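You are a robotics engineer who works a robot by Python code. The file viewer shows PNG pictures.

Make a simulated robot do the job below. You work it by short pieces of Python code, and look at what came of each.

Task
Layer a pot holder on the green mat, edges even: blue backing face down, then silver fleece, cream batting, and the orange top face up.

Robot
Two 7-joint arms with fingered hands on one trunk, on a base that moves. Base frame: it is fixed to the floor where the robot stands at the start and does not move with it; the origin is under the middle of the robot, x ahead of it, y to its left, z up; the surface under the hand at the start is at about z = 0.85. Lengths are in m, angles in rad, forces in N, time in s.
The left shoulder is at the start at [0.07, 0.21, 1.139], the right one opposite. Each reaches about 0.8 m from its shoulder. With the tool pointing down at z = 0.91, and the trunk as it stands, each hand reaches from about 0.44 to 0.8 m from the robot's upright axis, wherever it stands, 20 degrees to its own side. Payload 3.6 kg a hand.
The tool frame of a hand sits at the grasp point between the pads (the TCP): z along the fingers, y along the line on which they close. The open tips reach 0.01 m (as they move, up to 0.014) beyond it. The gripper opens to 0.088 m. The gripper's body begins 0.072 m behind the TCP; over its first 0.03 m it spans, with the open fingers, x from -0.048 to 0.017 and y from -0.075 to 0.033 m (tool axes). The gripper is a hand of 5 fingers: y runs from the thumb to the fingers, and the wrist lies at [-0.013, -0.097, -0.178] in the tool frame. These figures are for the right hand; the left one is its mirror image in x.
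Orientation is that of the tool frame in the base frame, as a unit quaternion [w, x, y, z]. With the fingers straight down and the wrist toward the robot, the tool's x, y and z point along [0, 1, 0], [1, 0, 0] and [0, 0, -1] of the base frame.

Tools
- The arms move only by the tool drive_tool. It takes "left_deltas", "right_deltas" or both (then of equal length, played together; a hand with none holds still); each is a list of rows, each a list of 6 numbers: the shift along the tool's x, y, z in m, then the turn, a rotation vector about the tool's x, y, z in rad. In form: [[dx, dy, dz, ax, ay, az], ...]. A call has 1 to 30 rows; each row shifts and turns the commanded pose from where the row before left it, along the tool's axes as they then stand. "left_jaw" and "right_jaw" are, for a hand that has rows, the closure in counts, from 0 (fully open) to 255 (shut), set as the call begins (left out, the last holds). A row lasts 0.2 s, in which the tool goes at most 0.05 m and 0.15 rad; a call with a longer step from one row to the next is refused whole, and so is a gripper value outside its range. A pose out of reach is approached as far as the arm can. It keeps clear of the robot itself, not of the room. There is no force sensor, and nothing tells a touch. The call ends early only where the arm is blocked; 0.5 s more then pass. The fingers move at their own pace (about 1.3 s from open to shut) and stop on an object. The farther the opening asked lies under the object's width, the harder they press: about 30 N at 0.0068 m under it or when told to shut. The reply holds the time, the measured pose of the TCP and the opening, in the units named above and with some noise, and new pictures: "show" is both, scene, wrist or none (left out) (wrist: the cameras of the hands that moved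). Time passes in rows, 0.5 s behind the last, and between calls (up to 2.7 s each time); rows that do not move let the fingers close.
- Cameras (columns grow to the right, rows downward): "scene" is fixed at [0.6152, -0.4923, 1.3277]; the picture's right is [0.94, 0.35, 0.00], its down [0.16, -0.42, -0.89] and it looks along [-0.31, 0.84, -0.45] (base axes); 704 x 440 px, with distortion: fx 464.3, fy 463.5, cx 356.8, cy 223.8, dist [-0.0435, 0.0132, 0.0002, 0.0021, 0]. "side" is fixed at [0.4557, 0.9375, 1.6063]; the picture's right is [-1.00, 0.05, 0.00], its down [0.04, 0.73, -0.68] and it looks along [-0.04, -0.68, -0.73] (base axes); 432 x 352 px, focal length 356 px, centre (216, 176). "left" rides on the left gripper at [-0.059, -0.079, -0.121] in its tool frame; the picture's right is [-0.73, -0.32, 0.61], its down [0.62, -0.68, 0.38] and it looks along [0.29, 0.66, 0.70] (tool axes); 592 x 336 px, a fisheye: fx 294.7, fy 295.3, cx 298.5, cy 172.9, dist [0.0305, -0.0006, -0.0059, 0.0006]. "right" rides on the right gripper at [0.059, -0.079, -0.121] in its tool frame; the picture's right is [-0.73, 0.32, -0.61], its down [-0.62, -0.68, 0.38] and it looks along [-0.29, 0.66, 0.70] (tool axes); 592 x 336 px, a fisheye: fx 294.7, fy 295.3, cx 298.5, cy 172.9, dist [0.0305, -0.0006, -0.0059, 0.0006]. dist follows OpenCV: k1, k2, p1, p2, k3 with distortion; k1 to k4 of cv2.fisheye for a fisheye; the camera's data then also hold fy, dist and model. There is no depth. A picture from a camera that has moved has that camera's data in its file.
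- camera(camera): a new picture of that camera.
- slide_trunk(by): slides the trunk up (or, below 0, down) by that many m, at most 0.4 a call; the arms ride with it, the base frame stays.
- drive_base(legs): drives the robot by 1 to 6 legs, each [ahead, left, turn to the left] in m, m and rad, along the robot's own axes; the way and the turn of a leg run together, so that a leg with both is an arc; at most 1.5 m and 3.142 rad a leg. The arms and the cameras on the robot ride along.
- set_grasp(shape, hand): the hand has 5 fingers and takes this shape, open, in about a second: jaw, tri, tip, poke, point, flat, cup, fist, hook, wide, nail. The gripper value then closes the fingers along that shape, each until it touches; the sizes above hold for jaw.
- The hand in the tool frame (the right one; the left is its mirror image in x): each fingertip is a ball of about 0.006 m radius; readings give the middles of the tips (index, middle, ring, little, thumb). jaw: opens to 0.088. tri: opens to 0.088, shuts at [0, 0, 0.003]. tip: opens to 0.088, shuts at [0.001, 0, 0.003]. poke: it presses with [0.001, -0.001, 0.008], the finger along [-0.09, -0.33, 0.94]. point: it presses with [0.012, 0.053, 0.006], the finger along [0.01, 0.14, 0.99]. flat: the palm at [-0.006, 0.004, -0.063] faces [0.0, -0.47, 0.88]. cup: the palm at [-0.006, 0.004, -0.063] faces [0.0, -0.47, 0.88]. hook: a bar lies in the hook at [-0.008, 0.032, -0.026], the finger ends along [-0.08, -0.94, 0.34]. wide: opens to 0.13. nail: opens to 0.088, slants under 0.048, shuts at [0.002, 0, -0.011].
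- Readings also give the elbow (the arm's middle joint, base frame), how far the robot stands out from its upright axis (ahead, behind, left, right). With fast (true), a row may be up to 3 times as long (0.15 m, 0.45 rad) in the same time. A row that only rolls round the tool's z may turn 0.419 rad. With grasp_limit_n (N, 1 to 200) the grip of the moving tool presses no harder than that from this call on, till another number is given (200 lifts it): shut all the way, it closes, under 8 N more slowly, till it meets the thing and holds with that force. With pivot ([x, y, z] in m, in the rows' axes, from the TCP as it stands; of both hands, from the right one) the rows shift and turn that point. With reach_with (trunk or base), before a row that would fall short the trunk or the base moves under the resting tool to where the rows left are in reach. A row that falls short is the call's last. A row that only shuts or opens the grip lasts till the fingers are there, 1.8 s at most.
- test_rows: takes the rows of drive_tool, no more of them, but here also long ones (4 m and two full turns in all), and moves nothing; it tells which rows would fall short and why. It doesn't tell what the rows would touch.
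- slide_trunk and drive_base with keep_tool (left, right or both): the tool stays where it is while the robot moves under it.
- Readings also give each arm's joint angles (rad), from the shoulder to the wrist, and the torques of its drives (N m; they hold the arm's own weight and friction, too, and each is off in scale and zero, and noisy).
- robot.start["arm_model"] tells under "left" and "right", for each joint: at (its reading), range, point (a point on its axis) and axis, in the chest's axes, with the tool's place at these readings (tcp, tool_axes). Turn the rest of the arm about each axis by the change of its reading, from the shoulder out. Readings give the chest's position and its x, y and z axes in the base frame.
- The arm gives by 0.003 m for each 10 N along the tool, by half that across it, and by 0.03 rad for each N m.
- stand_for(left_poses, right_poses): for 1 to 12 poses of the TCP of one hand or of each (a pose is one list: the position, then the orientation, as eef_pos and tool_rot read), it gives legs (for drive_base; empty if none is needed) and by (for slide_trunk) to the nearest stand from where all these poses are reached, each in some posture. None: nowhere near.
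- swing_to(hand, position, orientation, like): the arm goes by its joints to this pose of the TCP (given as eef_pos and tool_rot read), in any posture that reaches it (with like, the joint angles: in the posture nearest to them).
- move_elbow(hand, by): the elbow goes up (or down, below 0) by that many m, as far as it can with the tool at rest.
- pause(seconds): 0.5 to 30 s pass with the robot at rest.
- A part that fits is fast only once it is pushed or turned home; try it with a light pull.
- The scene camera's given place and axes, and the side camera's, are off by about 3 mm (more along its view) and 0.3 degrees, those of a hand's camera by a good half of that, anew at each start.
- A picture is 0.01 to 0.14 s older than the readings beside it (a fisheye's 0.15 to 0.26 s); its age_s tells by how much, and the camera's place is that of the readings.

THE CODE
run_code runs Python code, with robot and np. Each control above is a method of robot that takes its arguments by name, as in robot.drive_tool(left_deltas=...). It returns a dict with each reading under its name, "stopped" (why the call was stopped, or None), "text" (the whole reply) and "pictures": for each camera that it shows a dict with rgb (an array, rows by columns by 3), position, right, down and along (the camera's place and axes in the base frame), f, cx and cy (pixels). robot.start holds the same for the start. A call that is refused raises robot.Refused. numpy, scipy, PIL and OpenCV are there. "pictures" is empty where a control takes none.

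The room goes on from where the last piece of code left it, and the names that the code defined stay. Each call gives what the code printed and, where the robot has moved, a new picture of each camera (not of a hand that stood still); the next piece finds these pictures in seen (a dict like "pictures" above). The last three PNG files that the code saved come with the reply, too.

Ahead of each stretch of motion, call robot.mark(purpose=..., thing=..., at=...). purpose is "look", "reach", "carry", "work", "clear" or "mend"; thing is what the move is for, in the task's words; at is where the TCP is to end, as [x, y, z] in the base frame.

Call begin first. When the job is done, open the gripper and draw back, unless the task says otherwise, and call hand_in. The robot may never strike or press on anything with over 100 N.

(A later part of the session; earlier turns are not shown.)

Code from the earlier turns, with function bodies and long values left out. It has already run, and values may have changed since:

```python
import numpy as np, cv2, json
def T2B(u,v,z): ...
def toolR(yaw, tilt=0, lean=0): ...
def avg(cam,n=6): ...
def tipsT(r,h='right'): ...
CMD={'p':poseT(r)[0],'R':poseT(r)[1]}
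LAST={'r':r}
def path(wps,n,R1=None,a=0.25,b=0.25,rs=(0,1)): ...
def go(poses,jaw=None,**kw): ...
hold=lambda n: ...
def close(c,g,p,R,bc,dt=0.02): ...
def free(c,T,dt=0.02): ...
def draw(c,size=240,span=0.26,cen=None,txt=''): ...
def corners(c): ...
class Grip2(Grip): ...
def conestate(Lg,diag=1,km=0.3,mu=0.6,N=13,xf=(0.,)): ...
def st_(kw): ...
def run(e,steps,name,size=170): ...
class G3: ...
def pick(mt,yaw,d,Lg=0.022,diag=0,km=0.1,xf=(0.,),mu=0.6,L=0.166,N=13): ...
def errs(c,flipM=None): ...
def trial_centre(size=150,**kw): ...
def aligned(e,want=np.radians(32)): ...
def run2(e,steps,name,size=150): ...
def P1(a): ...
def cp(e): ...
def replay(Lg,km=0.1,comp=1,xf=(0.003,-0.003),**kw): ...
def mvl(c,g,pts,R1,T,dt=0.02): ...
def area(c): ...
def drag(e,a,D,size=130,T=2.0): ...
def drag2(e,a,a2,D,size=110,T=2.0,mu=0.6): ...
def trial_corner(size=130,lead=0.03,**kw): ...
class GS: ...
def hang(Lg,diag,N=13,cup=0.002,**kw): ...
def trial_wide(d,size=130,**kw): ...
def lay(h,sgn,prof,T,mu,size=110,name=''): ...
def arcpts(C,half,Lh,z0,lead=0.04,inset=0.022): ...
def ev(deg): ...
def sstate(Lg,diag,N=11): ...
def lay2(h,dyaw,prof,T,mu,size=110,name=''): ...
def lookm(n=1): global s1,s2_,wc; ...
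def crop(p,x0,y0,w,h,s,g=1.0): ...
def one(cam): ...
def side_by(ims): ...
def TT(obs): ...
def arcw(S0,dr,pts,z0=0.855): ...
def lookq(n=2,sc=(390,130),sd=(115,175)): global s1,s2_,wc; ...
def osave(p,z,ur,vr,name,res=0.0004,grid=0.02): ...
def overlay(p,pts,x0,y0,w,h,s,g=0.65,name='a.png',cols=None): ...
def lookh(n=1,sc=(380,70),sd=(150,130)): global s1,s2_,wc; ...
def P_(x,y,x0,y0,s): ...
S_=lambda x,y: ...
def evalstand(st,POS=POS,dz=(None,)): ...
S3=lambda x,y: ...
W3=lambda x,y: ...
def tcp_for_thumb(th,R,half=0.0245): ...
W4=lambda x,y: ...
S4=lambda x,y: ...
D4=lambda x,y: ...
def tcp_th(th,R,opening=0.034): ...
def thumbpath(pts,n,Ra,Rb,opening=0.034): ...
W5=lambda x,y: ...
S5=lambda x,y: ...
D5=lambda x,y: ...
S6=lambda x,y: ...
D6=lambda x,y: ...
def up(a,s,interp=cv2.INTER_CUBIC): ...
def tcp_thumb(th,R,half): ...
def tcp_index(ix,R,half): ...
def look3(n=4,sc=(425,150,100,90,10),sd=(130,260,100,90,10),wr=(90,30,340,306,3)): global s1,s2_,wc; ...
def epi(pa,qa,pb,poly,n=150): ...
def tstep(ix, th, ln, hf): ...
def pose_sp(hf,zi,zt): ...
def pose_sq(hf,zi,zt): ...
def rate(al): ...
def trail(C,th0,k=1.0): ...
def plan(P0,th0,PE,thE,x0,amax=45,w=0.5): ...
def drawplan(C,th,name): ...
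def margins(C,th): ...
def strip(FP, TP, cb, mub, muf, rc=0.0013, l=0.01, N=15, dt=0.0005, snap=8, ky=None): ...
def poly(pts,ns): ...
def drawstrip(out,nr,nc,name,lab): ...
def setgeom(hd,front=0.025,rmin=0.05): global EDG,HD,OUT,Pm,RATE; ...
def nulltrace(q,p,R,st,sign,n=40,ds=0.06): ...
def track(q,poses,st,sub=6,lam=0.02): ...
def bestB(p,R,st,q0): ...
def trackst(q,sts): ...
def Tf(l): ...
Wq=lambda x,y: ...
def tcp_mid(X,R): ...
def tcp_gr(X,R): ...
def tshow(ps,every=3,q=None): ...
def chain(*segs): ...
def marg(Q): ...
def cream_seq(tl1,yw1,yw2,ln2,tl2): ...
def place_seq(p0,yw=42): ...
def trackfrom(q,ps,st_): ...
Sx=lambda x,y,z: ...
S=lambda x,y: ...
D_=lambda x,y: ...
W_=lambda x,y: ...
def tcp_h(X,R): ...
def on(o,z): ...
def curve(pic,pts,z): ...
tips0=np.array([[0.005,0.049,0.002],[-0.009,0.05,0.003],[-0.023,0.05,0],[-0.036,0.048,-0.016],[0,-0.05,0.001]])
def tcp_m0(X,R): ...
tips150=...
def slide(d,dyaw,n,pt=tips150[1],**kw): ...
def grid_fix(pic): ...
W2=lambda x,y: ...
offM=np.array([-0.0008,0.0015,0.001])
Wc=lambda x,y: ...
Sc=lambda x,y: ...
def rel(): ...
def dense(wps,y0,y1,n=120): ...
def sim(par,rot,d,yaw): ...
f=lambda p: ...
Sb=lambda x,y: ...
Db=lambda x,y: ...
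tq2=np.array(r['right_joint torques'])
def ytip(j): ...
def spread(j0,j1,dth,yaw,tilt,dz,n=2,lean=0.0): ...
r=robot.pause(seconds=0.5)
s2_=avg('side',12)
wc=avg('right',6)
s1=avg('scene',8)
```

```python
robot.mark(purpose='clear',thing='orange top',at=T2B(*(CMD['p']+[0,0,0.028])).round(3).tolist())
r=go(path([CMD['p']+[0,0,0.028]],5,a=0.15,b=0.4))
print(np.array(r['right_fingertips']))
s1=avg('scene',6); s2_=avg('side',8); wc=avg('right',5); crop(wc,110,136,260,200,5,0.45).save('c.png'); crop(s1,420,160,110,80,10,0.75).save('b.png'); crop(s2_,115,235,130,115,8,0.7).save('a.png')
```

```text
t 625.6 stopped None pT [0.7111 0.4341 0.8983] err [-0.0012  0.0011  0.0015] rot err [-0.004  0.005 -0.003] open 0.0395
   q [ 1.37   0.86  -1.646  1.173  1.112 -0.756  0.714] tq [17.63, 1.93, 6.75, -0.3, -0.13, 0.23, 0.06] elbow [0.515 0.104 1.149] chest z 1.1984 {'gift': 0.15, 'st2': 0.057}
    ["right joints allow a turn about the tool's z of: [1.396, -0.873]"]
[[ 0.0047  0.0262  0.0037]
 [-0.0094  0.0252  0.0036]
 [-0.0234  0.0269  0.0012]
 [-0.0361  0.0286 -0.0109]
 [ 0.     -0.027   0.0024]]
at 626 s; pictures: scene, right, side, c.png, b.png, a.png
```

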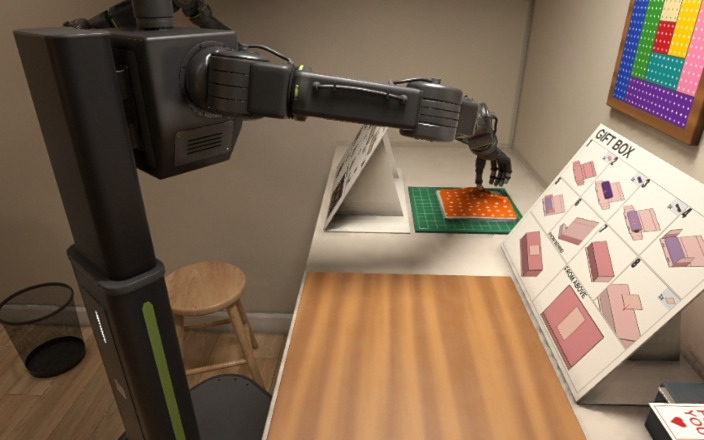

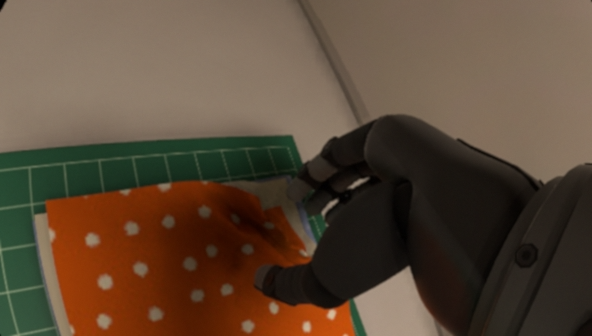

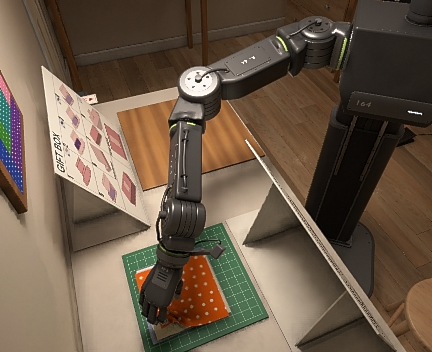

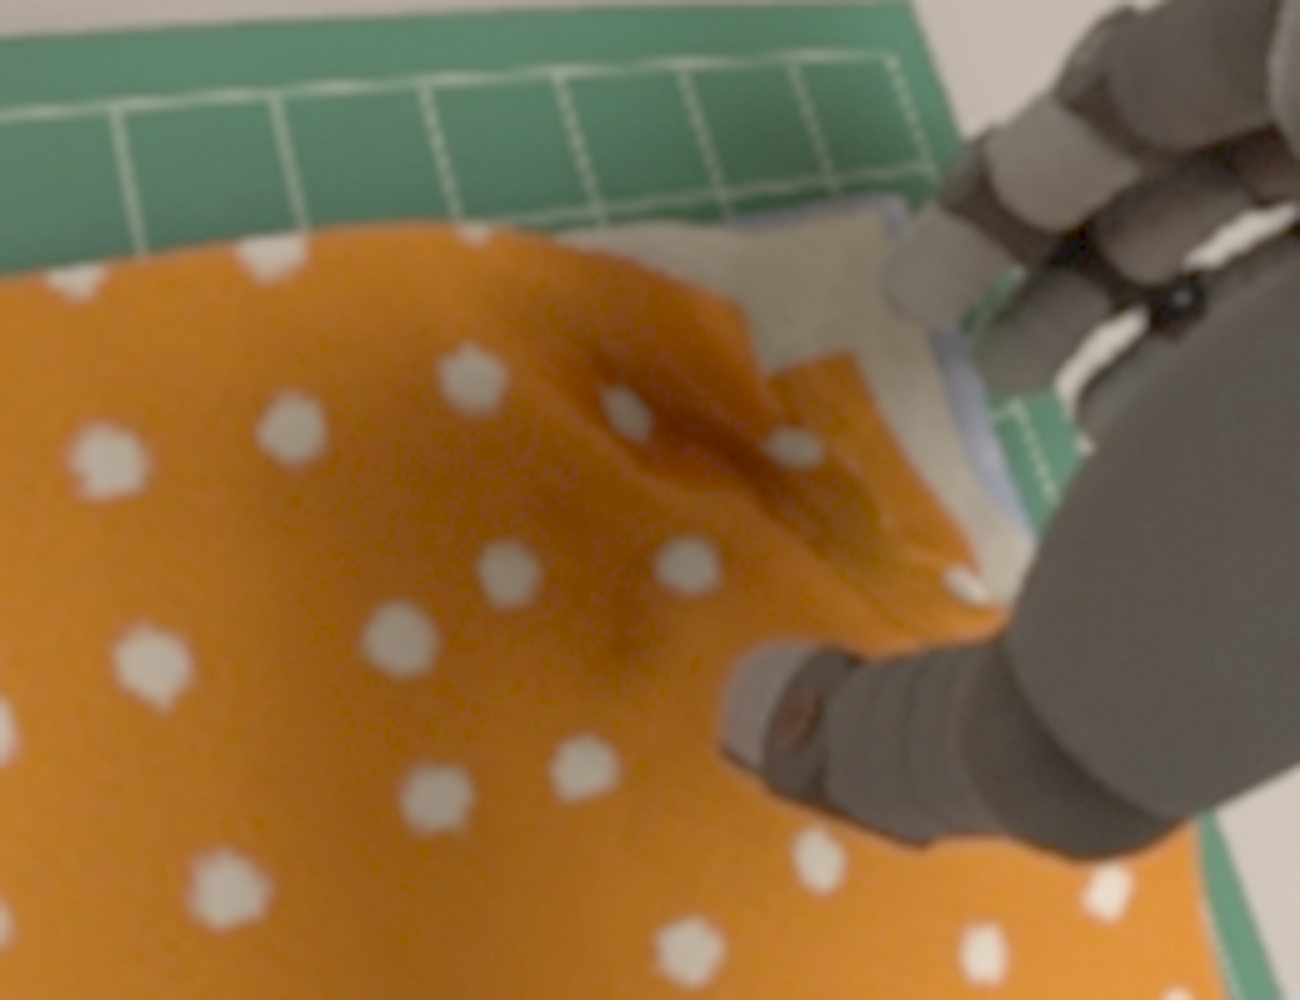

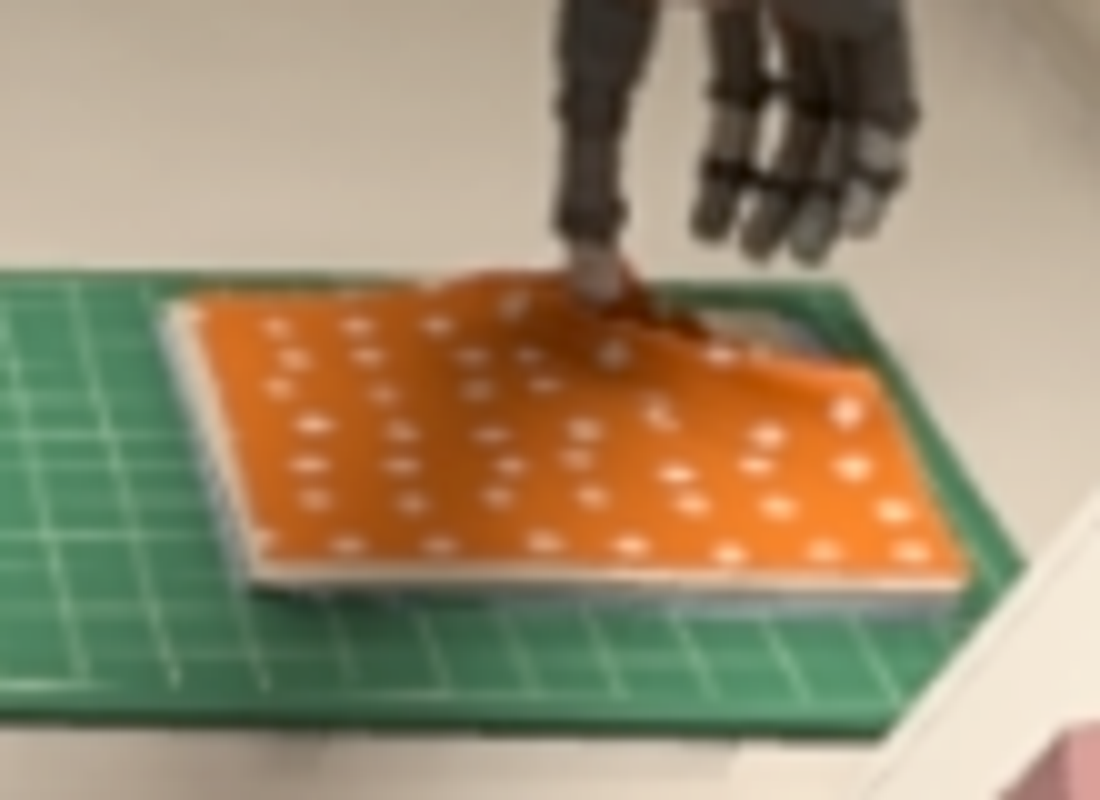

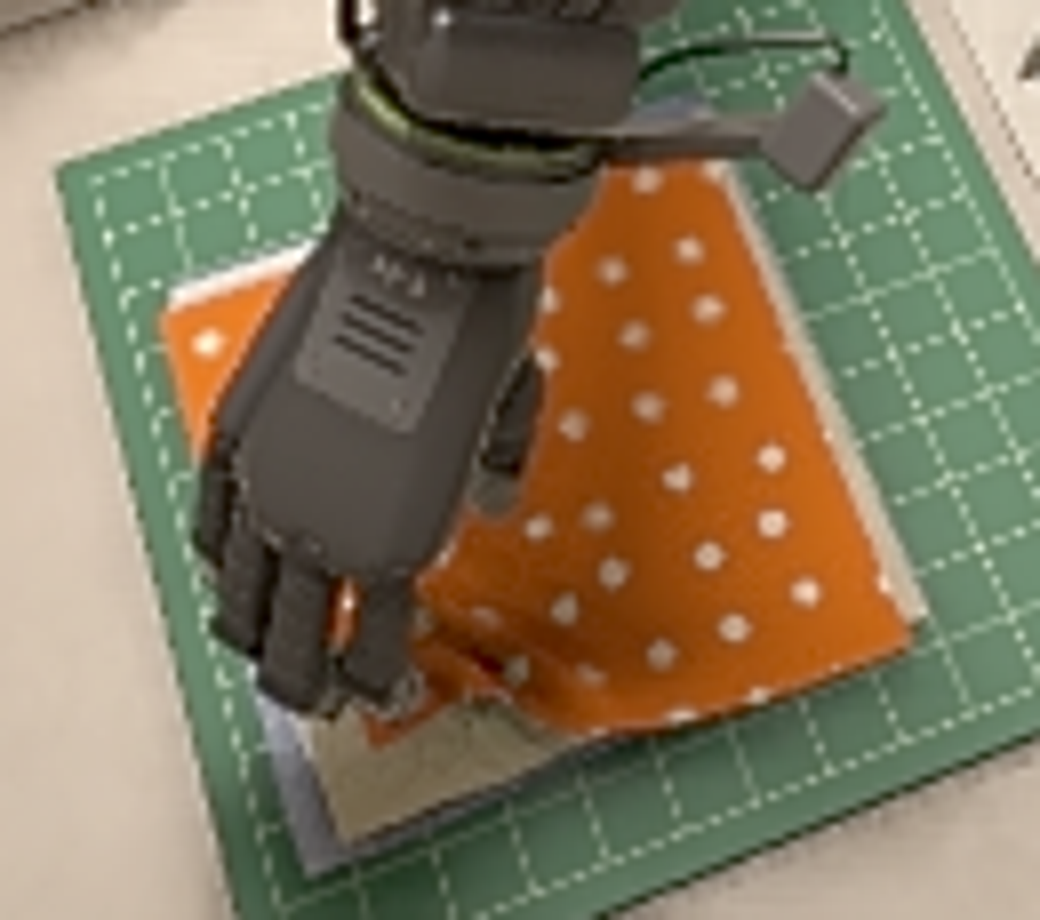

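```python
s2_=avg('side',14); wc=avg('right',8); s1=avg('scene',10)
crop(wc,205,165,120,105,10,0.42).save('c.png'); crop(s2_,145,300,55,45,20,0.55).save('a.png'); crop(s1,462,178,55,32,22,0.6).save('b.png')
Wc=lambda x,y:(wc,P_(x,y,110,136,5)); Dc=lambda x,y:(s2_,P_(x,y,115,235,8)); Sc=lambda x,y:(s1,P_(x,y,420,160,10))
print('tip',Tf([Wc(855,352),Dc(372,746)]))
print('crest left',Tf([Wc(738,303),Dc(480,685)]), Tf([Wc(738,303),Sc(622,258)]))
print('d1',Tf([Wc(688,566),Dc(485,617)]),Tf([Wc(688,566),Sc(614,353)]))
print('d4',Tf([Wc(627,412),Dc(515,668)]))
print('A',on(Dc(915,640),0.862),'C',on(Dc(158,318),0.862), 'cream A',on(Dc(930,612),0.861))
```

```text
tip [0.738  0.4535 0.8641]
crest left [0.7081 0.4577 0.8845] [0.7103 0.4585 0.8819]
d1 [0.7016 0.4329 0.8657] [0.7037 0.4323 0.8659]
d4 [0.6981 0.451  0.8703]
A [0.5983 0.4798 0.862 ] C [0.7614 0.316  0.862 ] cream A [0.5915 0.4742 0.861 ]
at 626 s; pictures: c.png, a.png, b.png
```

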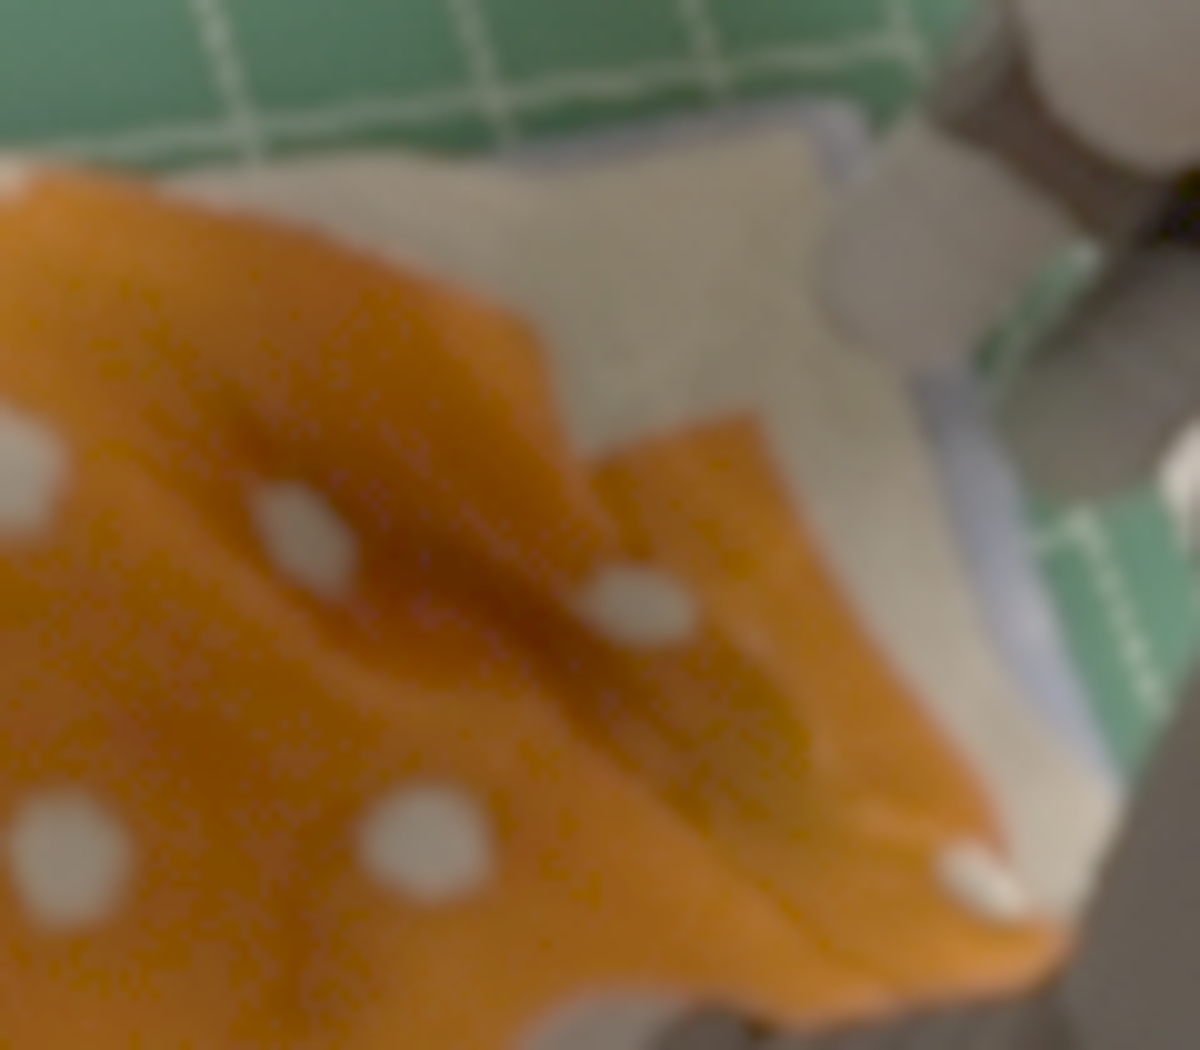

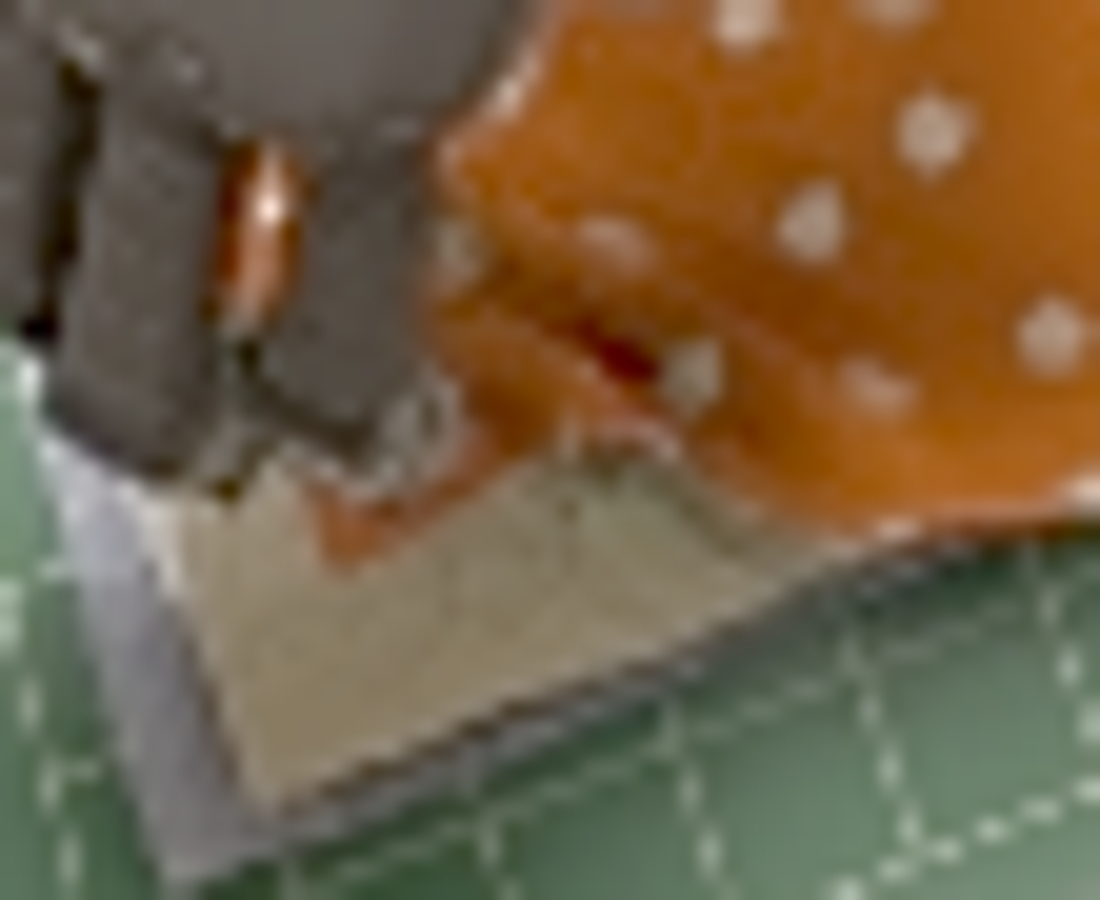

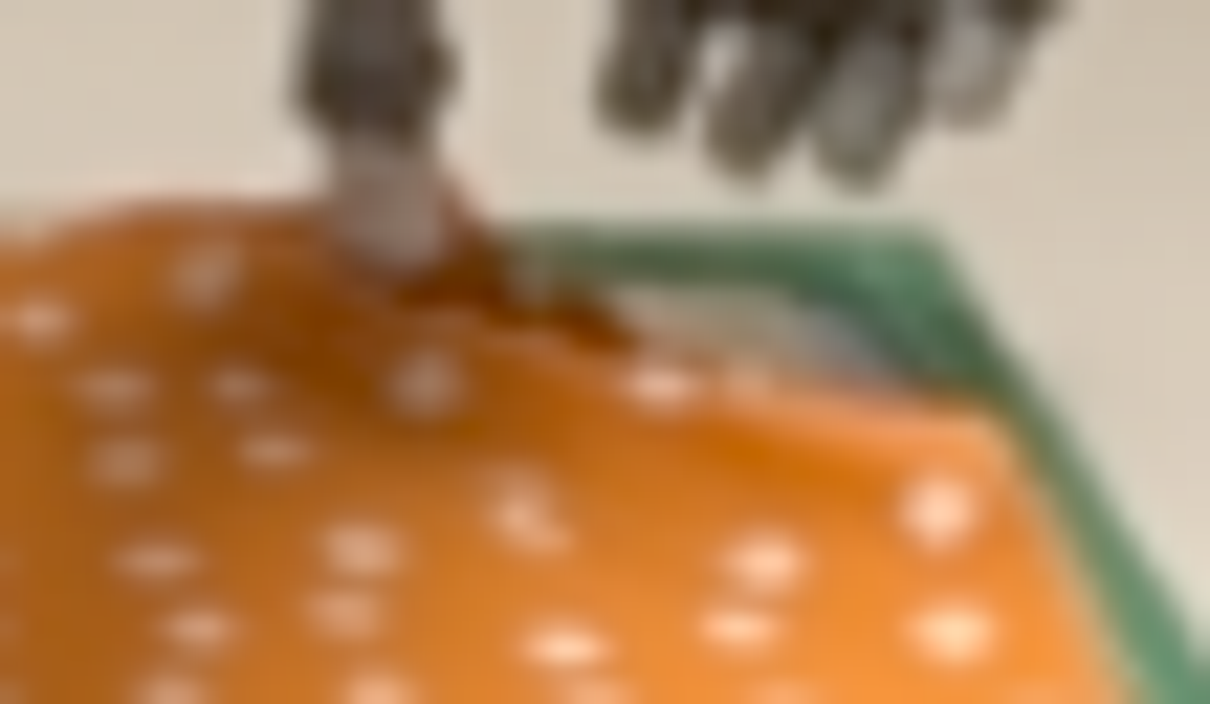

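```python
def tipsJ(j): 
    s=j/150; return tips0*(1-s)+tips150*s+np.array([0,0,0.0012*4*s*(1-s)])
tj=tipsJ(60); print(tj.round(4))
for yaw,tilt,lean in [(42,-0.15,-0.12),(45,-0.15,-0.15),(40,-0.13,-0.1)]:
    Ri=toolR(np.radians(yaw),tilt,lean)
    print(yaw,tilt,lean,((Ri@tj.T).T-(Ri@tj[0])).round(4).tolist())
    pa=np.array([0.729,0.445,0.8675])-Ri@tj[0]-offM; pb=pa+[0.019,0.019,0]
    ps=chain(([pa+[0,0,0.022],pa+[0,0,0.002]],8,Ri,dict(rs=(0,0.6))),([pb],6,None,{}))
    tshow(ps,4)
```

```text
[[ 0.0047  0.0393  0.0039]
 [-0.0091  0.0397  0.004 ]
 [-0.0228  0.0401  0.0014]
 [-0.0361  0.039  -0.0125]
 [ 0.0001 -0.0399  0.003 ]]
42 -0.15 -0.12 [[0.0, -0.0, 0.0], [0.0097, -0.0098, 0.0015], [0.0193, -0.019, 0.0057], [0.0279, -0.0267, 0.021], [-0.0551, -0.0556, 0.0132]]
[0.704 0.415 0.899] [ 1.41  0.84 -1.67  1.16  1.17 -0.92  0.61] m0.50 g0.160 s0.053
[0.704 0.415 0.879] [ 1.39  0.8  -1.69  1.1   1.18 -0.91  0.59] m0.51 g0.157 s0.045
[0.718 0.429 0.877] [ 1.38  0.72 -1.67  0.95  1.23 -0.89  0.5 ] m0.53 g0.158 s0.029
[0.723 0.434 0.877] [ 1.37  0.68 -1.66  0.88  1.26 -0.88  0.45] m0.53 g0.159 s0.022
45 -0.15 -0.15 [[0.0, 0.0, 0.0], [0.0102, -0.0092, 0.0019], [0.0202, -0.0177, 0.0065], [0.029, -0.0246, 0.0221], [-0.0521, -0.0584, 0.0134]]
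[0.706 0.414 0.899] [ 1.42  0.84 -1.68  1.16  1.17 -0.91  0.56] m0.50 g0.160 s0.053
[0.706 0.414 0.879] [ 1.39  0.8  -1.69  1.11  1.18 -0.9   0.53] m0.52 g0.157 s0.045
[0.719 0.427 0.877] [ 1.38  0.72 -1.68  0.95  1.23 -0.88  0.44] m0.54 g0.158 s0.030
[0.725 0.433 0.877] [ 1.37  0.69 -1.67  0.88  1.26 -0.87  0.39] m0.54 g0.159 s0.022
40 -0.13 -0.1 [[0.0, 0.0, 0.0], [0.0093, -0.0102, 0.0012], [0.0185, -0.0199, 0.0052], [0.0269, -0.0283, 0.0203], [-0.0572, -0.0538, 0.0116]]
[0.703 0.416 0.898] [ 1.41  0.85 -1.67  1.18  1.15 -0.91  0.67] m0.51 g0.160 s0.054
[0.703 0.416 0.878] [ 1.38  0.81 -1.68  1.13  1.15 -0.89  0.66] m0.52 g0.156 s0.046
[0.717 0.429 0.876] [ 1.37  0.73 -1.67  0.98  1.21 -0.88  0.57] m0.54 g0.157 s0.032
[0.722 0.435 0.876] [ 1.37  0.7  -1.66  0.91  1.23 -0.87  0.53] m0.54 g0.158 s0.025
at 626 s; pictures: none, as the robot has not moved
```

```python
for j,yaw,tilt,lean in [(20,42,-0.09,-0.13),(20,45,-0.09,-0.13),(30,38,-0.10,-0.13),(20,50,-0.09,-0.13)]:
    tj=tipsJ(j); Ri=toolR(np.radians(yaw),tilt,lean)
    print(j,yaw,tilt,lean,((Ri@tj.T).T-(Ri@tj[0])).round(4).tolist())
    pa=np.array([0.729,0.445,0.8675])-Ri@tj[0]-offM; pb=pa+[0.019,0.019,0]
    ps=chain(([pa+[0,0,0.022],pa+[0,0,0.002]],8,Ri,dict(rs=(0,0.6))),([pb],6,None,{}))
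    tshow(ps,8)
```

```text
20 42 -0.09 -0.13 [[0.0, 0.0, 0.0], [0.01, -0.0097, 0.001], [0.0193, -0.0193, 0.0057], [0.0266, -0.0276, 0.0226], [-0.0651, -0.065, 0.0099]]
[0.699 0.41  0.876] [ 1.38  0.86 -1.7   1.22  1.06 -0.87  0.71] m0.54 g0.156 s0.051
[0.718 0.429 0.874] [ 1.37  0.75 -1.68  1.02  1.14 -0.84  0.59] m0.58 g0.156 s0.035
20 45 -0.09 -0.13 [[-0.0, 0.0, 0.0], [0.0105, -0.0092, 0.001], [0.0203, -0.0183, 0.0057], [0.028, -0.0262, 0.0226], [-0.0617, -0.0683, 0.0099]]
[0.701 0.408 0.876] [ 1.37  0.87 -1.7   1.21  1.1  -0.84  0.63] m0.57 g0.152 s0.055
[0.72  0.427 0.874] [ 1.36  0.76 -1.68  1.02  1.18 -0.81  0.51] m0.60 g0.152 s0.038
30 38 -0.1 -0.13 [[0.0, 0.0, 0.0], [0.0092, -0.0104, 0.0012], [0.0179, -0.0206, 0.0057], [0.0249, -0.0292, 0.0223], [-0.0669, -0.0582, 0.0104]]
[0.698 0.413 0.877] [ 1.38  0.83 -1.7   1.2   1.05 -0.92  0.78] m0.50 g0.162 s0.045
[0.717 0.432 0.875] [ 1.37  0.73 -1.68  1.    1.12 -0.88  0.67] m0.53 g0.163 s0.028
20 50 -0.09 -0.13 [[0.0, 0.0, 0.0], [0.0112, -0.0083, 0.001], [0.0219, -0.0165, 0.0057], [0.0302, -0.0237, 0.0226], [-0.0555, -0.0734, 0.0099]]
[0.704 0.406 0.876] [ 1.37  0.88 -1.69  1.2   1.16 -0.8   0.5 ] m0.62 g0.144 s0.060
[0.723 0.425 0.874] [ 1.36  0.78 -1.67  1.    1.25 -0.77  0.37] m0.64 g0.144 s0.043
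at 626 s; pictures: none, as the robot has not moved
```

```python
tj=tipsJ(20); Ri=toolR(np.radians(48),-0.09,-0.18)
offN=np.array([0.0,0.0015,0.0012])
pa=np.array([0.7295,0.4445,0.8675])-Ri@tj[0]-offN
robot.mark(purpose='work',thing='orange top, draw its bunched corner out flat',at=T2B(*(pa+[0.018,0.019,0])).round(3).tolist())
ps=path([pa+[0.002,0.003,0.024],pa+[0,0,0.007]],8,Ri,a=0.4,b=0.4,rs=(0,0.7))
tshow(ps,4)
r=go(ps,jaw=20)
print(tipsT(r).round(4)); print(np.array(r['right_fingertips'])); tq3=np.array(r['right_joint torques'])
s1=avg('scene',4); s2_=avg('side',5); wc=avg('right',4); crop(wc,170,100,220,180,5,0.45).save('c.png'); crop(s1,420,160,110,80,10,0.75).save('b.png'); crop(s2_,115,235,130,115,8,0.7).save('a.png')
```

```text
[0.706 0.413 0.898] [ 1.41  0.88 -1.69  1.24  1.1  -0.85  0.61] m0.57 g0.157 s0.059
[0.702 0.406 0.881] [ 1.39  0.87 -1.71  1.23  1.08 -0.85  0.59] m0.56 g0.155 s0.055
[0.702 0.406 0.881] [ 1.39  0.87 -1.71  1.23  1.08 -0.85  0.59] m0.56 g0.155 s0.055
t 627.6 stopped None pT [0.7021 0.4085 0.8827] err [-0.0003  0.002   0.0017] rot err [-0.003 -0.    -0.006] open 0.0805
   q [ 1.384  0.869 -1.696  1.229  1.073 -0.857  0.578] tq [16.14, 0.87, 6.57, -0.6, -0.21, 0.26, 0.08] elbow [0.519 0.102 1.156] chest z 1.1984 {'gift': 0.156, 'st2': 0.054}
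    ["right joints allow a turn about the tool's z of: [1.571, -1.047]"]
[[0.7298 0.4463 0.8751]
 [0.7388 0.4368 0.878 ]
 [0.7501 0.4283 0.8829]
 [0.7577 0.421  0.8992]
 [0.671  0.3729 0.8858]]
[[ 0.005   0.0472  0.0026]
 [-0.0083  0.0458  0.0022]
 [-0.0231  0.0465 -0.0002]
 [-0.0363  0.0447 -0.0143]
 [-0.0002 -0.0473  0.0011]]
at 628 s; pictures: scene, right, side, c.png, b.png, a.png
```

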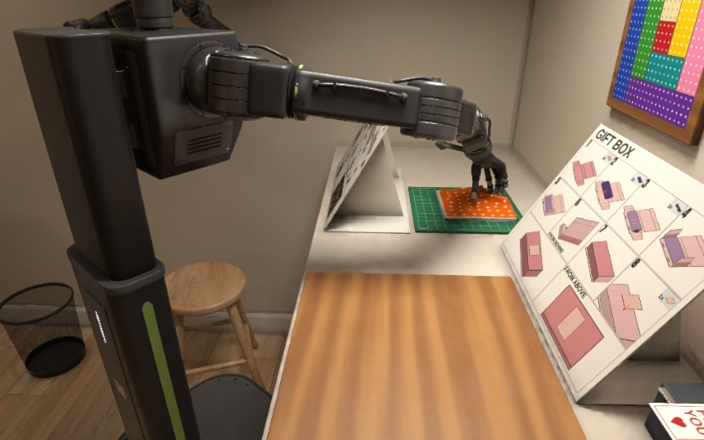

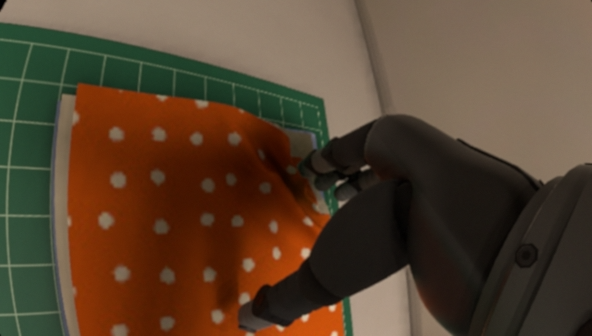

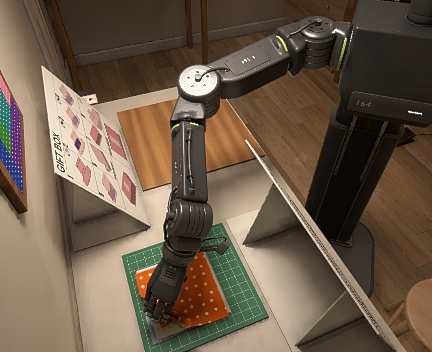

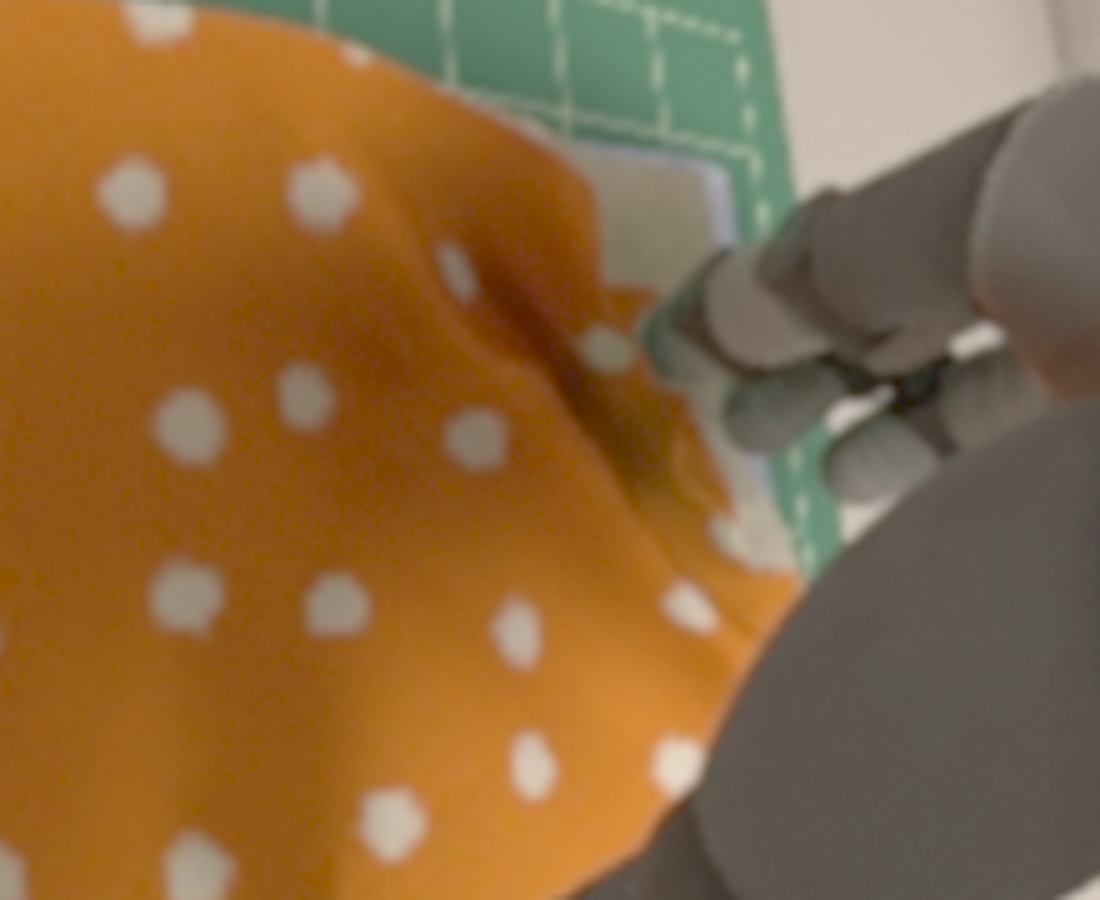

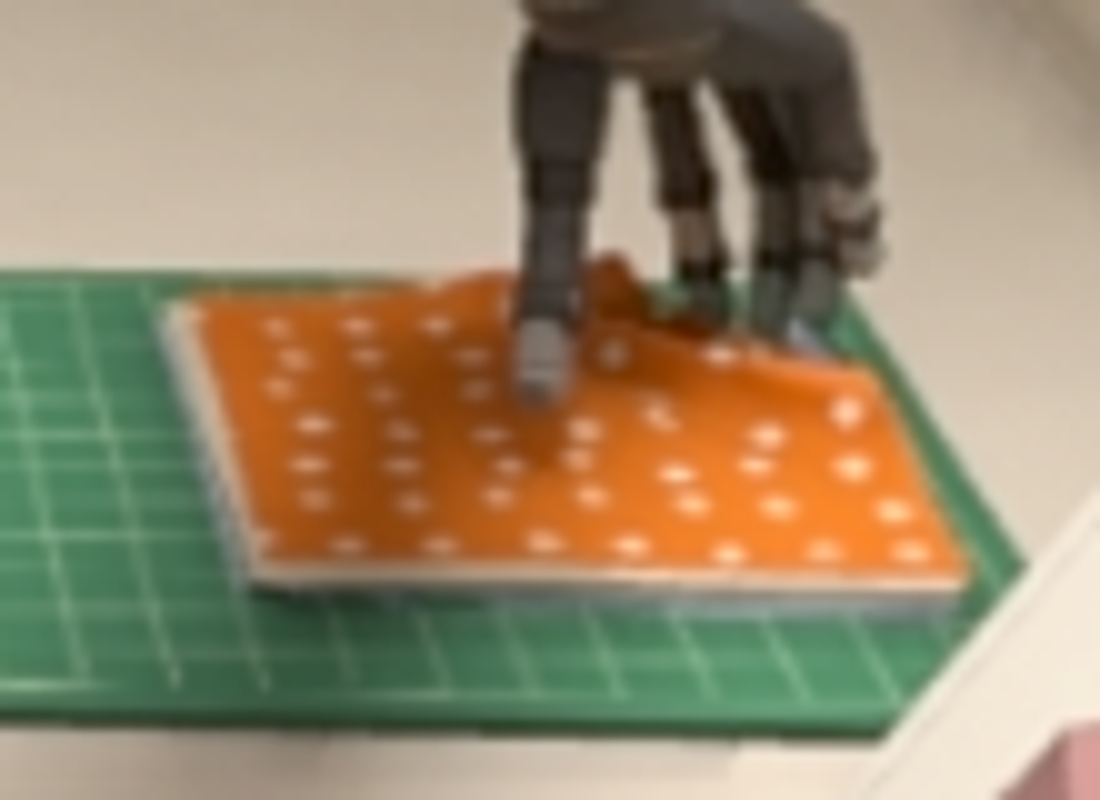

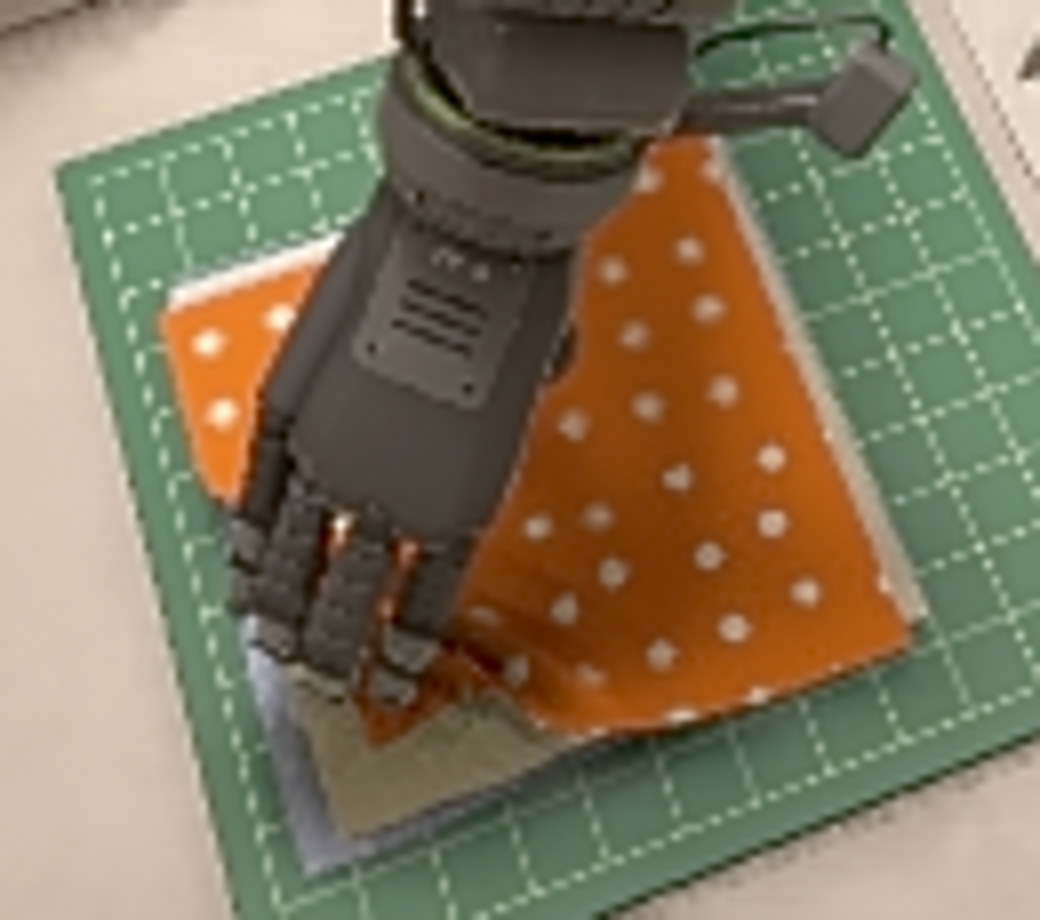

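```python
p1=CMD['p']+[-0.0005,-0.0015,-0.0082]
ps=chain(([p1],3,None,dict(a=0.3,b=0.4)),([p1+[0.009,0.0095,0]],5,None,dict(a=0.3,b=0.3)))
r=go(ps)
print(tipsT(r).round(4), np.array(r['right_joint torques'])-tq3)
s1=avg('scene',4); s2_=avg('side',5); wc=avg('right',4); crop(wc,20,50,400,260,3,0.45).save('c.png'); crop(s1,420,160,110,80,10,0.75).save('b.png'); crop(s2_,115,235,130,115,8,0.7).save('a.png')
```

```text
t 629.8 stopped None pT [0.7117 0.4151 0.8749] err [0.0007 0.0007 0.0021] rot err [-0.005  0.    -0.006] open 0.0805
   q [ 1.384  0.82  -1.724  1.136  1.115 -0.815  0.541] tq [17.48, 0.78, 5.75, -0.69, -0.12, 0.24, 0.12] elbow [0.515 0.118 1.151] chest z 1.1988 {'gift': 0.152, 'st2': 0.048}
    ["right joints allow a turn about the tool's z of: [1.396, -0.873]"]
[[0.7375 0.4505 0.8658]
 [0.7483 0.4435 0.8703]
 [0.7597 0.435  0.8752]
 [0.7672 0.4277 0.8915]
 [0.6806 0.3796 0.8779]] [ 1.34 -0.09 -0.82 -0.09  0.09 -0.02  0.04]
at 630 s; pictures: scene, right, side, c.png, b.png, a.png
```

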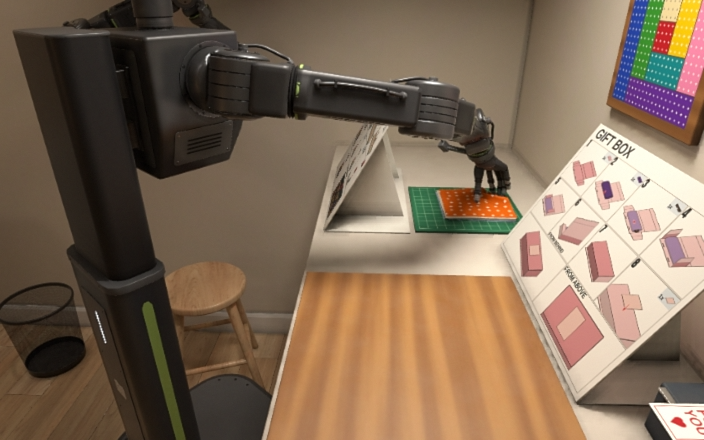

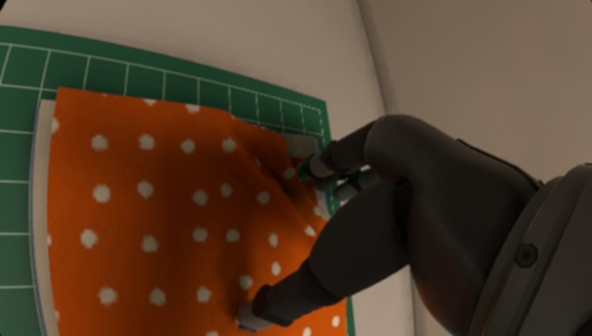

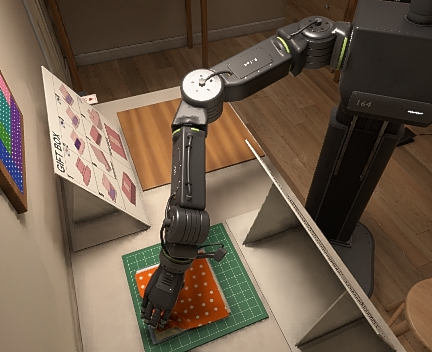

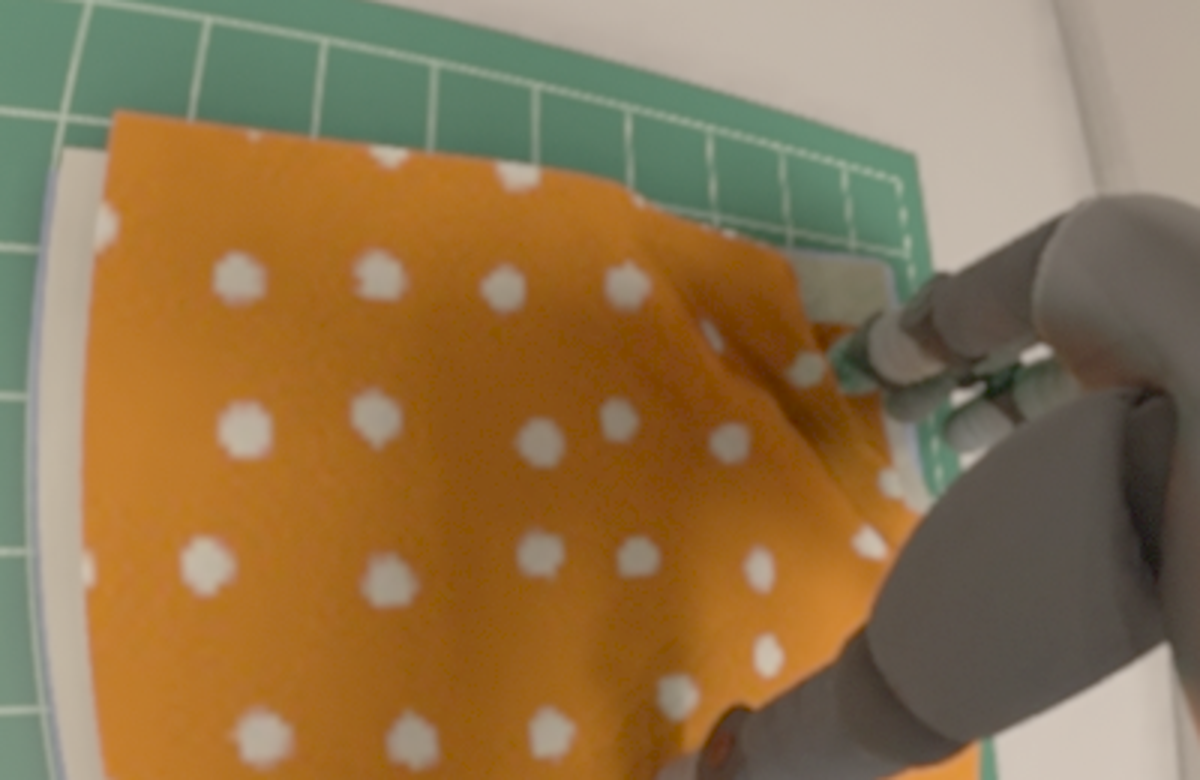

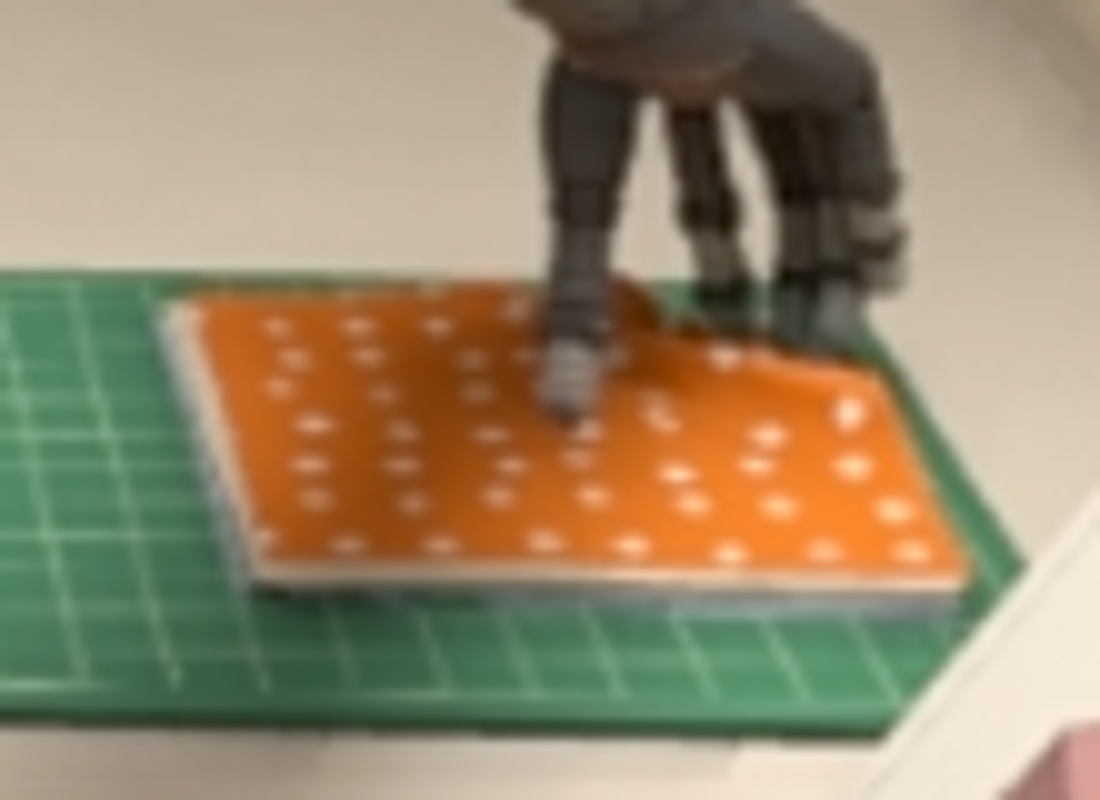

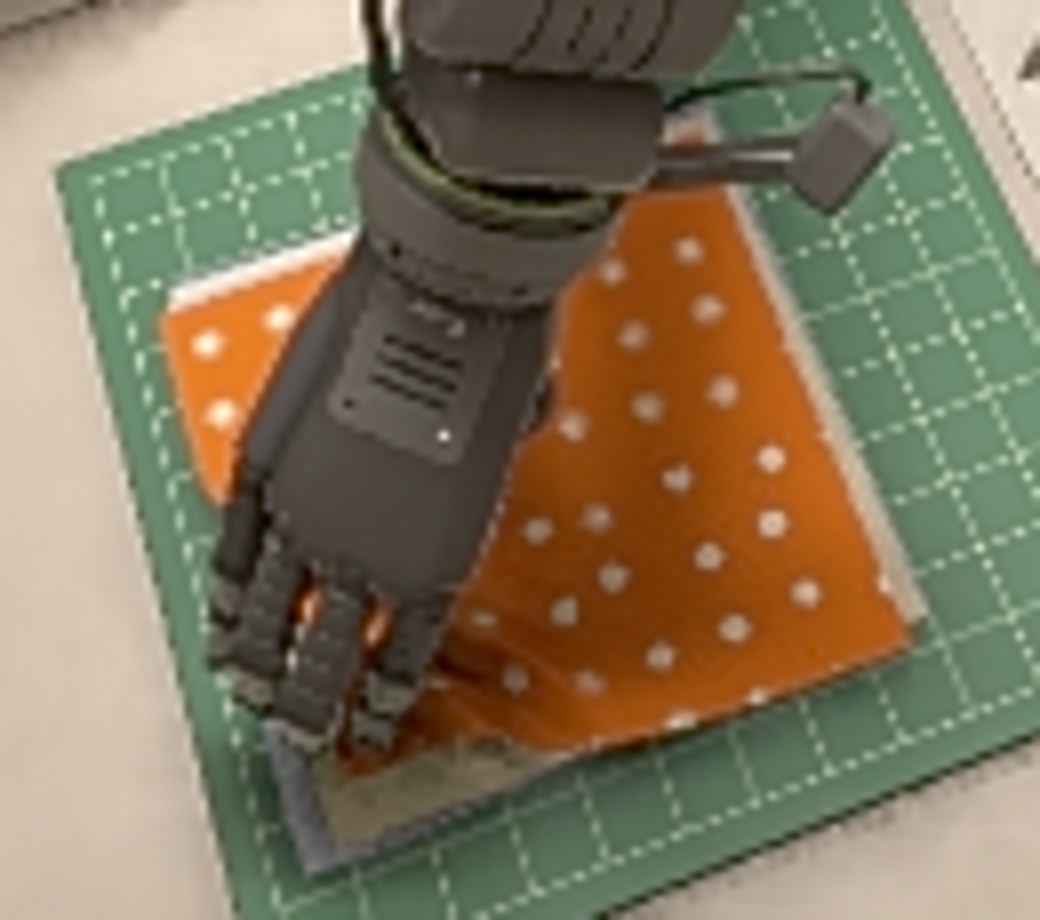

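```python
r=go(path([CMD['p']+[0.0085,0.012,0]],5,a=0.3,b=0.3))
print(tipsT(r).round(4), np.array(r['right_joint torques'])-tq3)
s1=avg('scene',4); s2_=avg('side',6); wc=avg('right',4); crop(wc,20,50,400,260,3,0.45).save('c.png'); crop(s1,420,160,110,80,10,0.75).save('b.png'); crop(s2_,115,235,130,115,8,0.7).save('a.png')
```

```text
t 631.2 stopped None pT [0.7194 0.4288 0.8736] err [0.     0.0023 0.0008] rot err [-0.003 -0.    -0.006] open 0.0792
   q [ 1.377  0.763 -1.709  1.037  1.155 -0.808  0.48 ] tq [17.92, 0.81, 6.01, -0.82, -0.15, 0.21, 0.05] elbow [0.512 0.136 1.149] chest z 1.1988 {'gift': 0.155, 'st2': 0.037}
    ["right joints allow a turn about the tool's z of: [1.222, -0.698]"]
[[0.7458 0.466  0.8652]
 [0.7561 0.4571 0.8689]
 [0.7674 0.4486 0.8738]
 [0.775  0.4414 0.8901]
 [0.6884 0.3932 0.8767]] [ 1.78 -0.06 -0.56 -0.22  0.06 -0.05 -0.03]
at 631 s; pictures: scene, right, side, c.png, b.png, a.png
```

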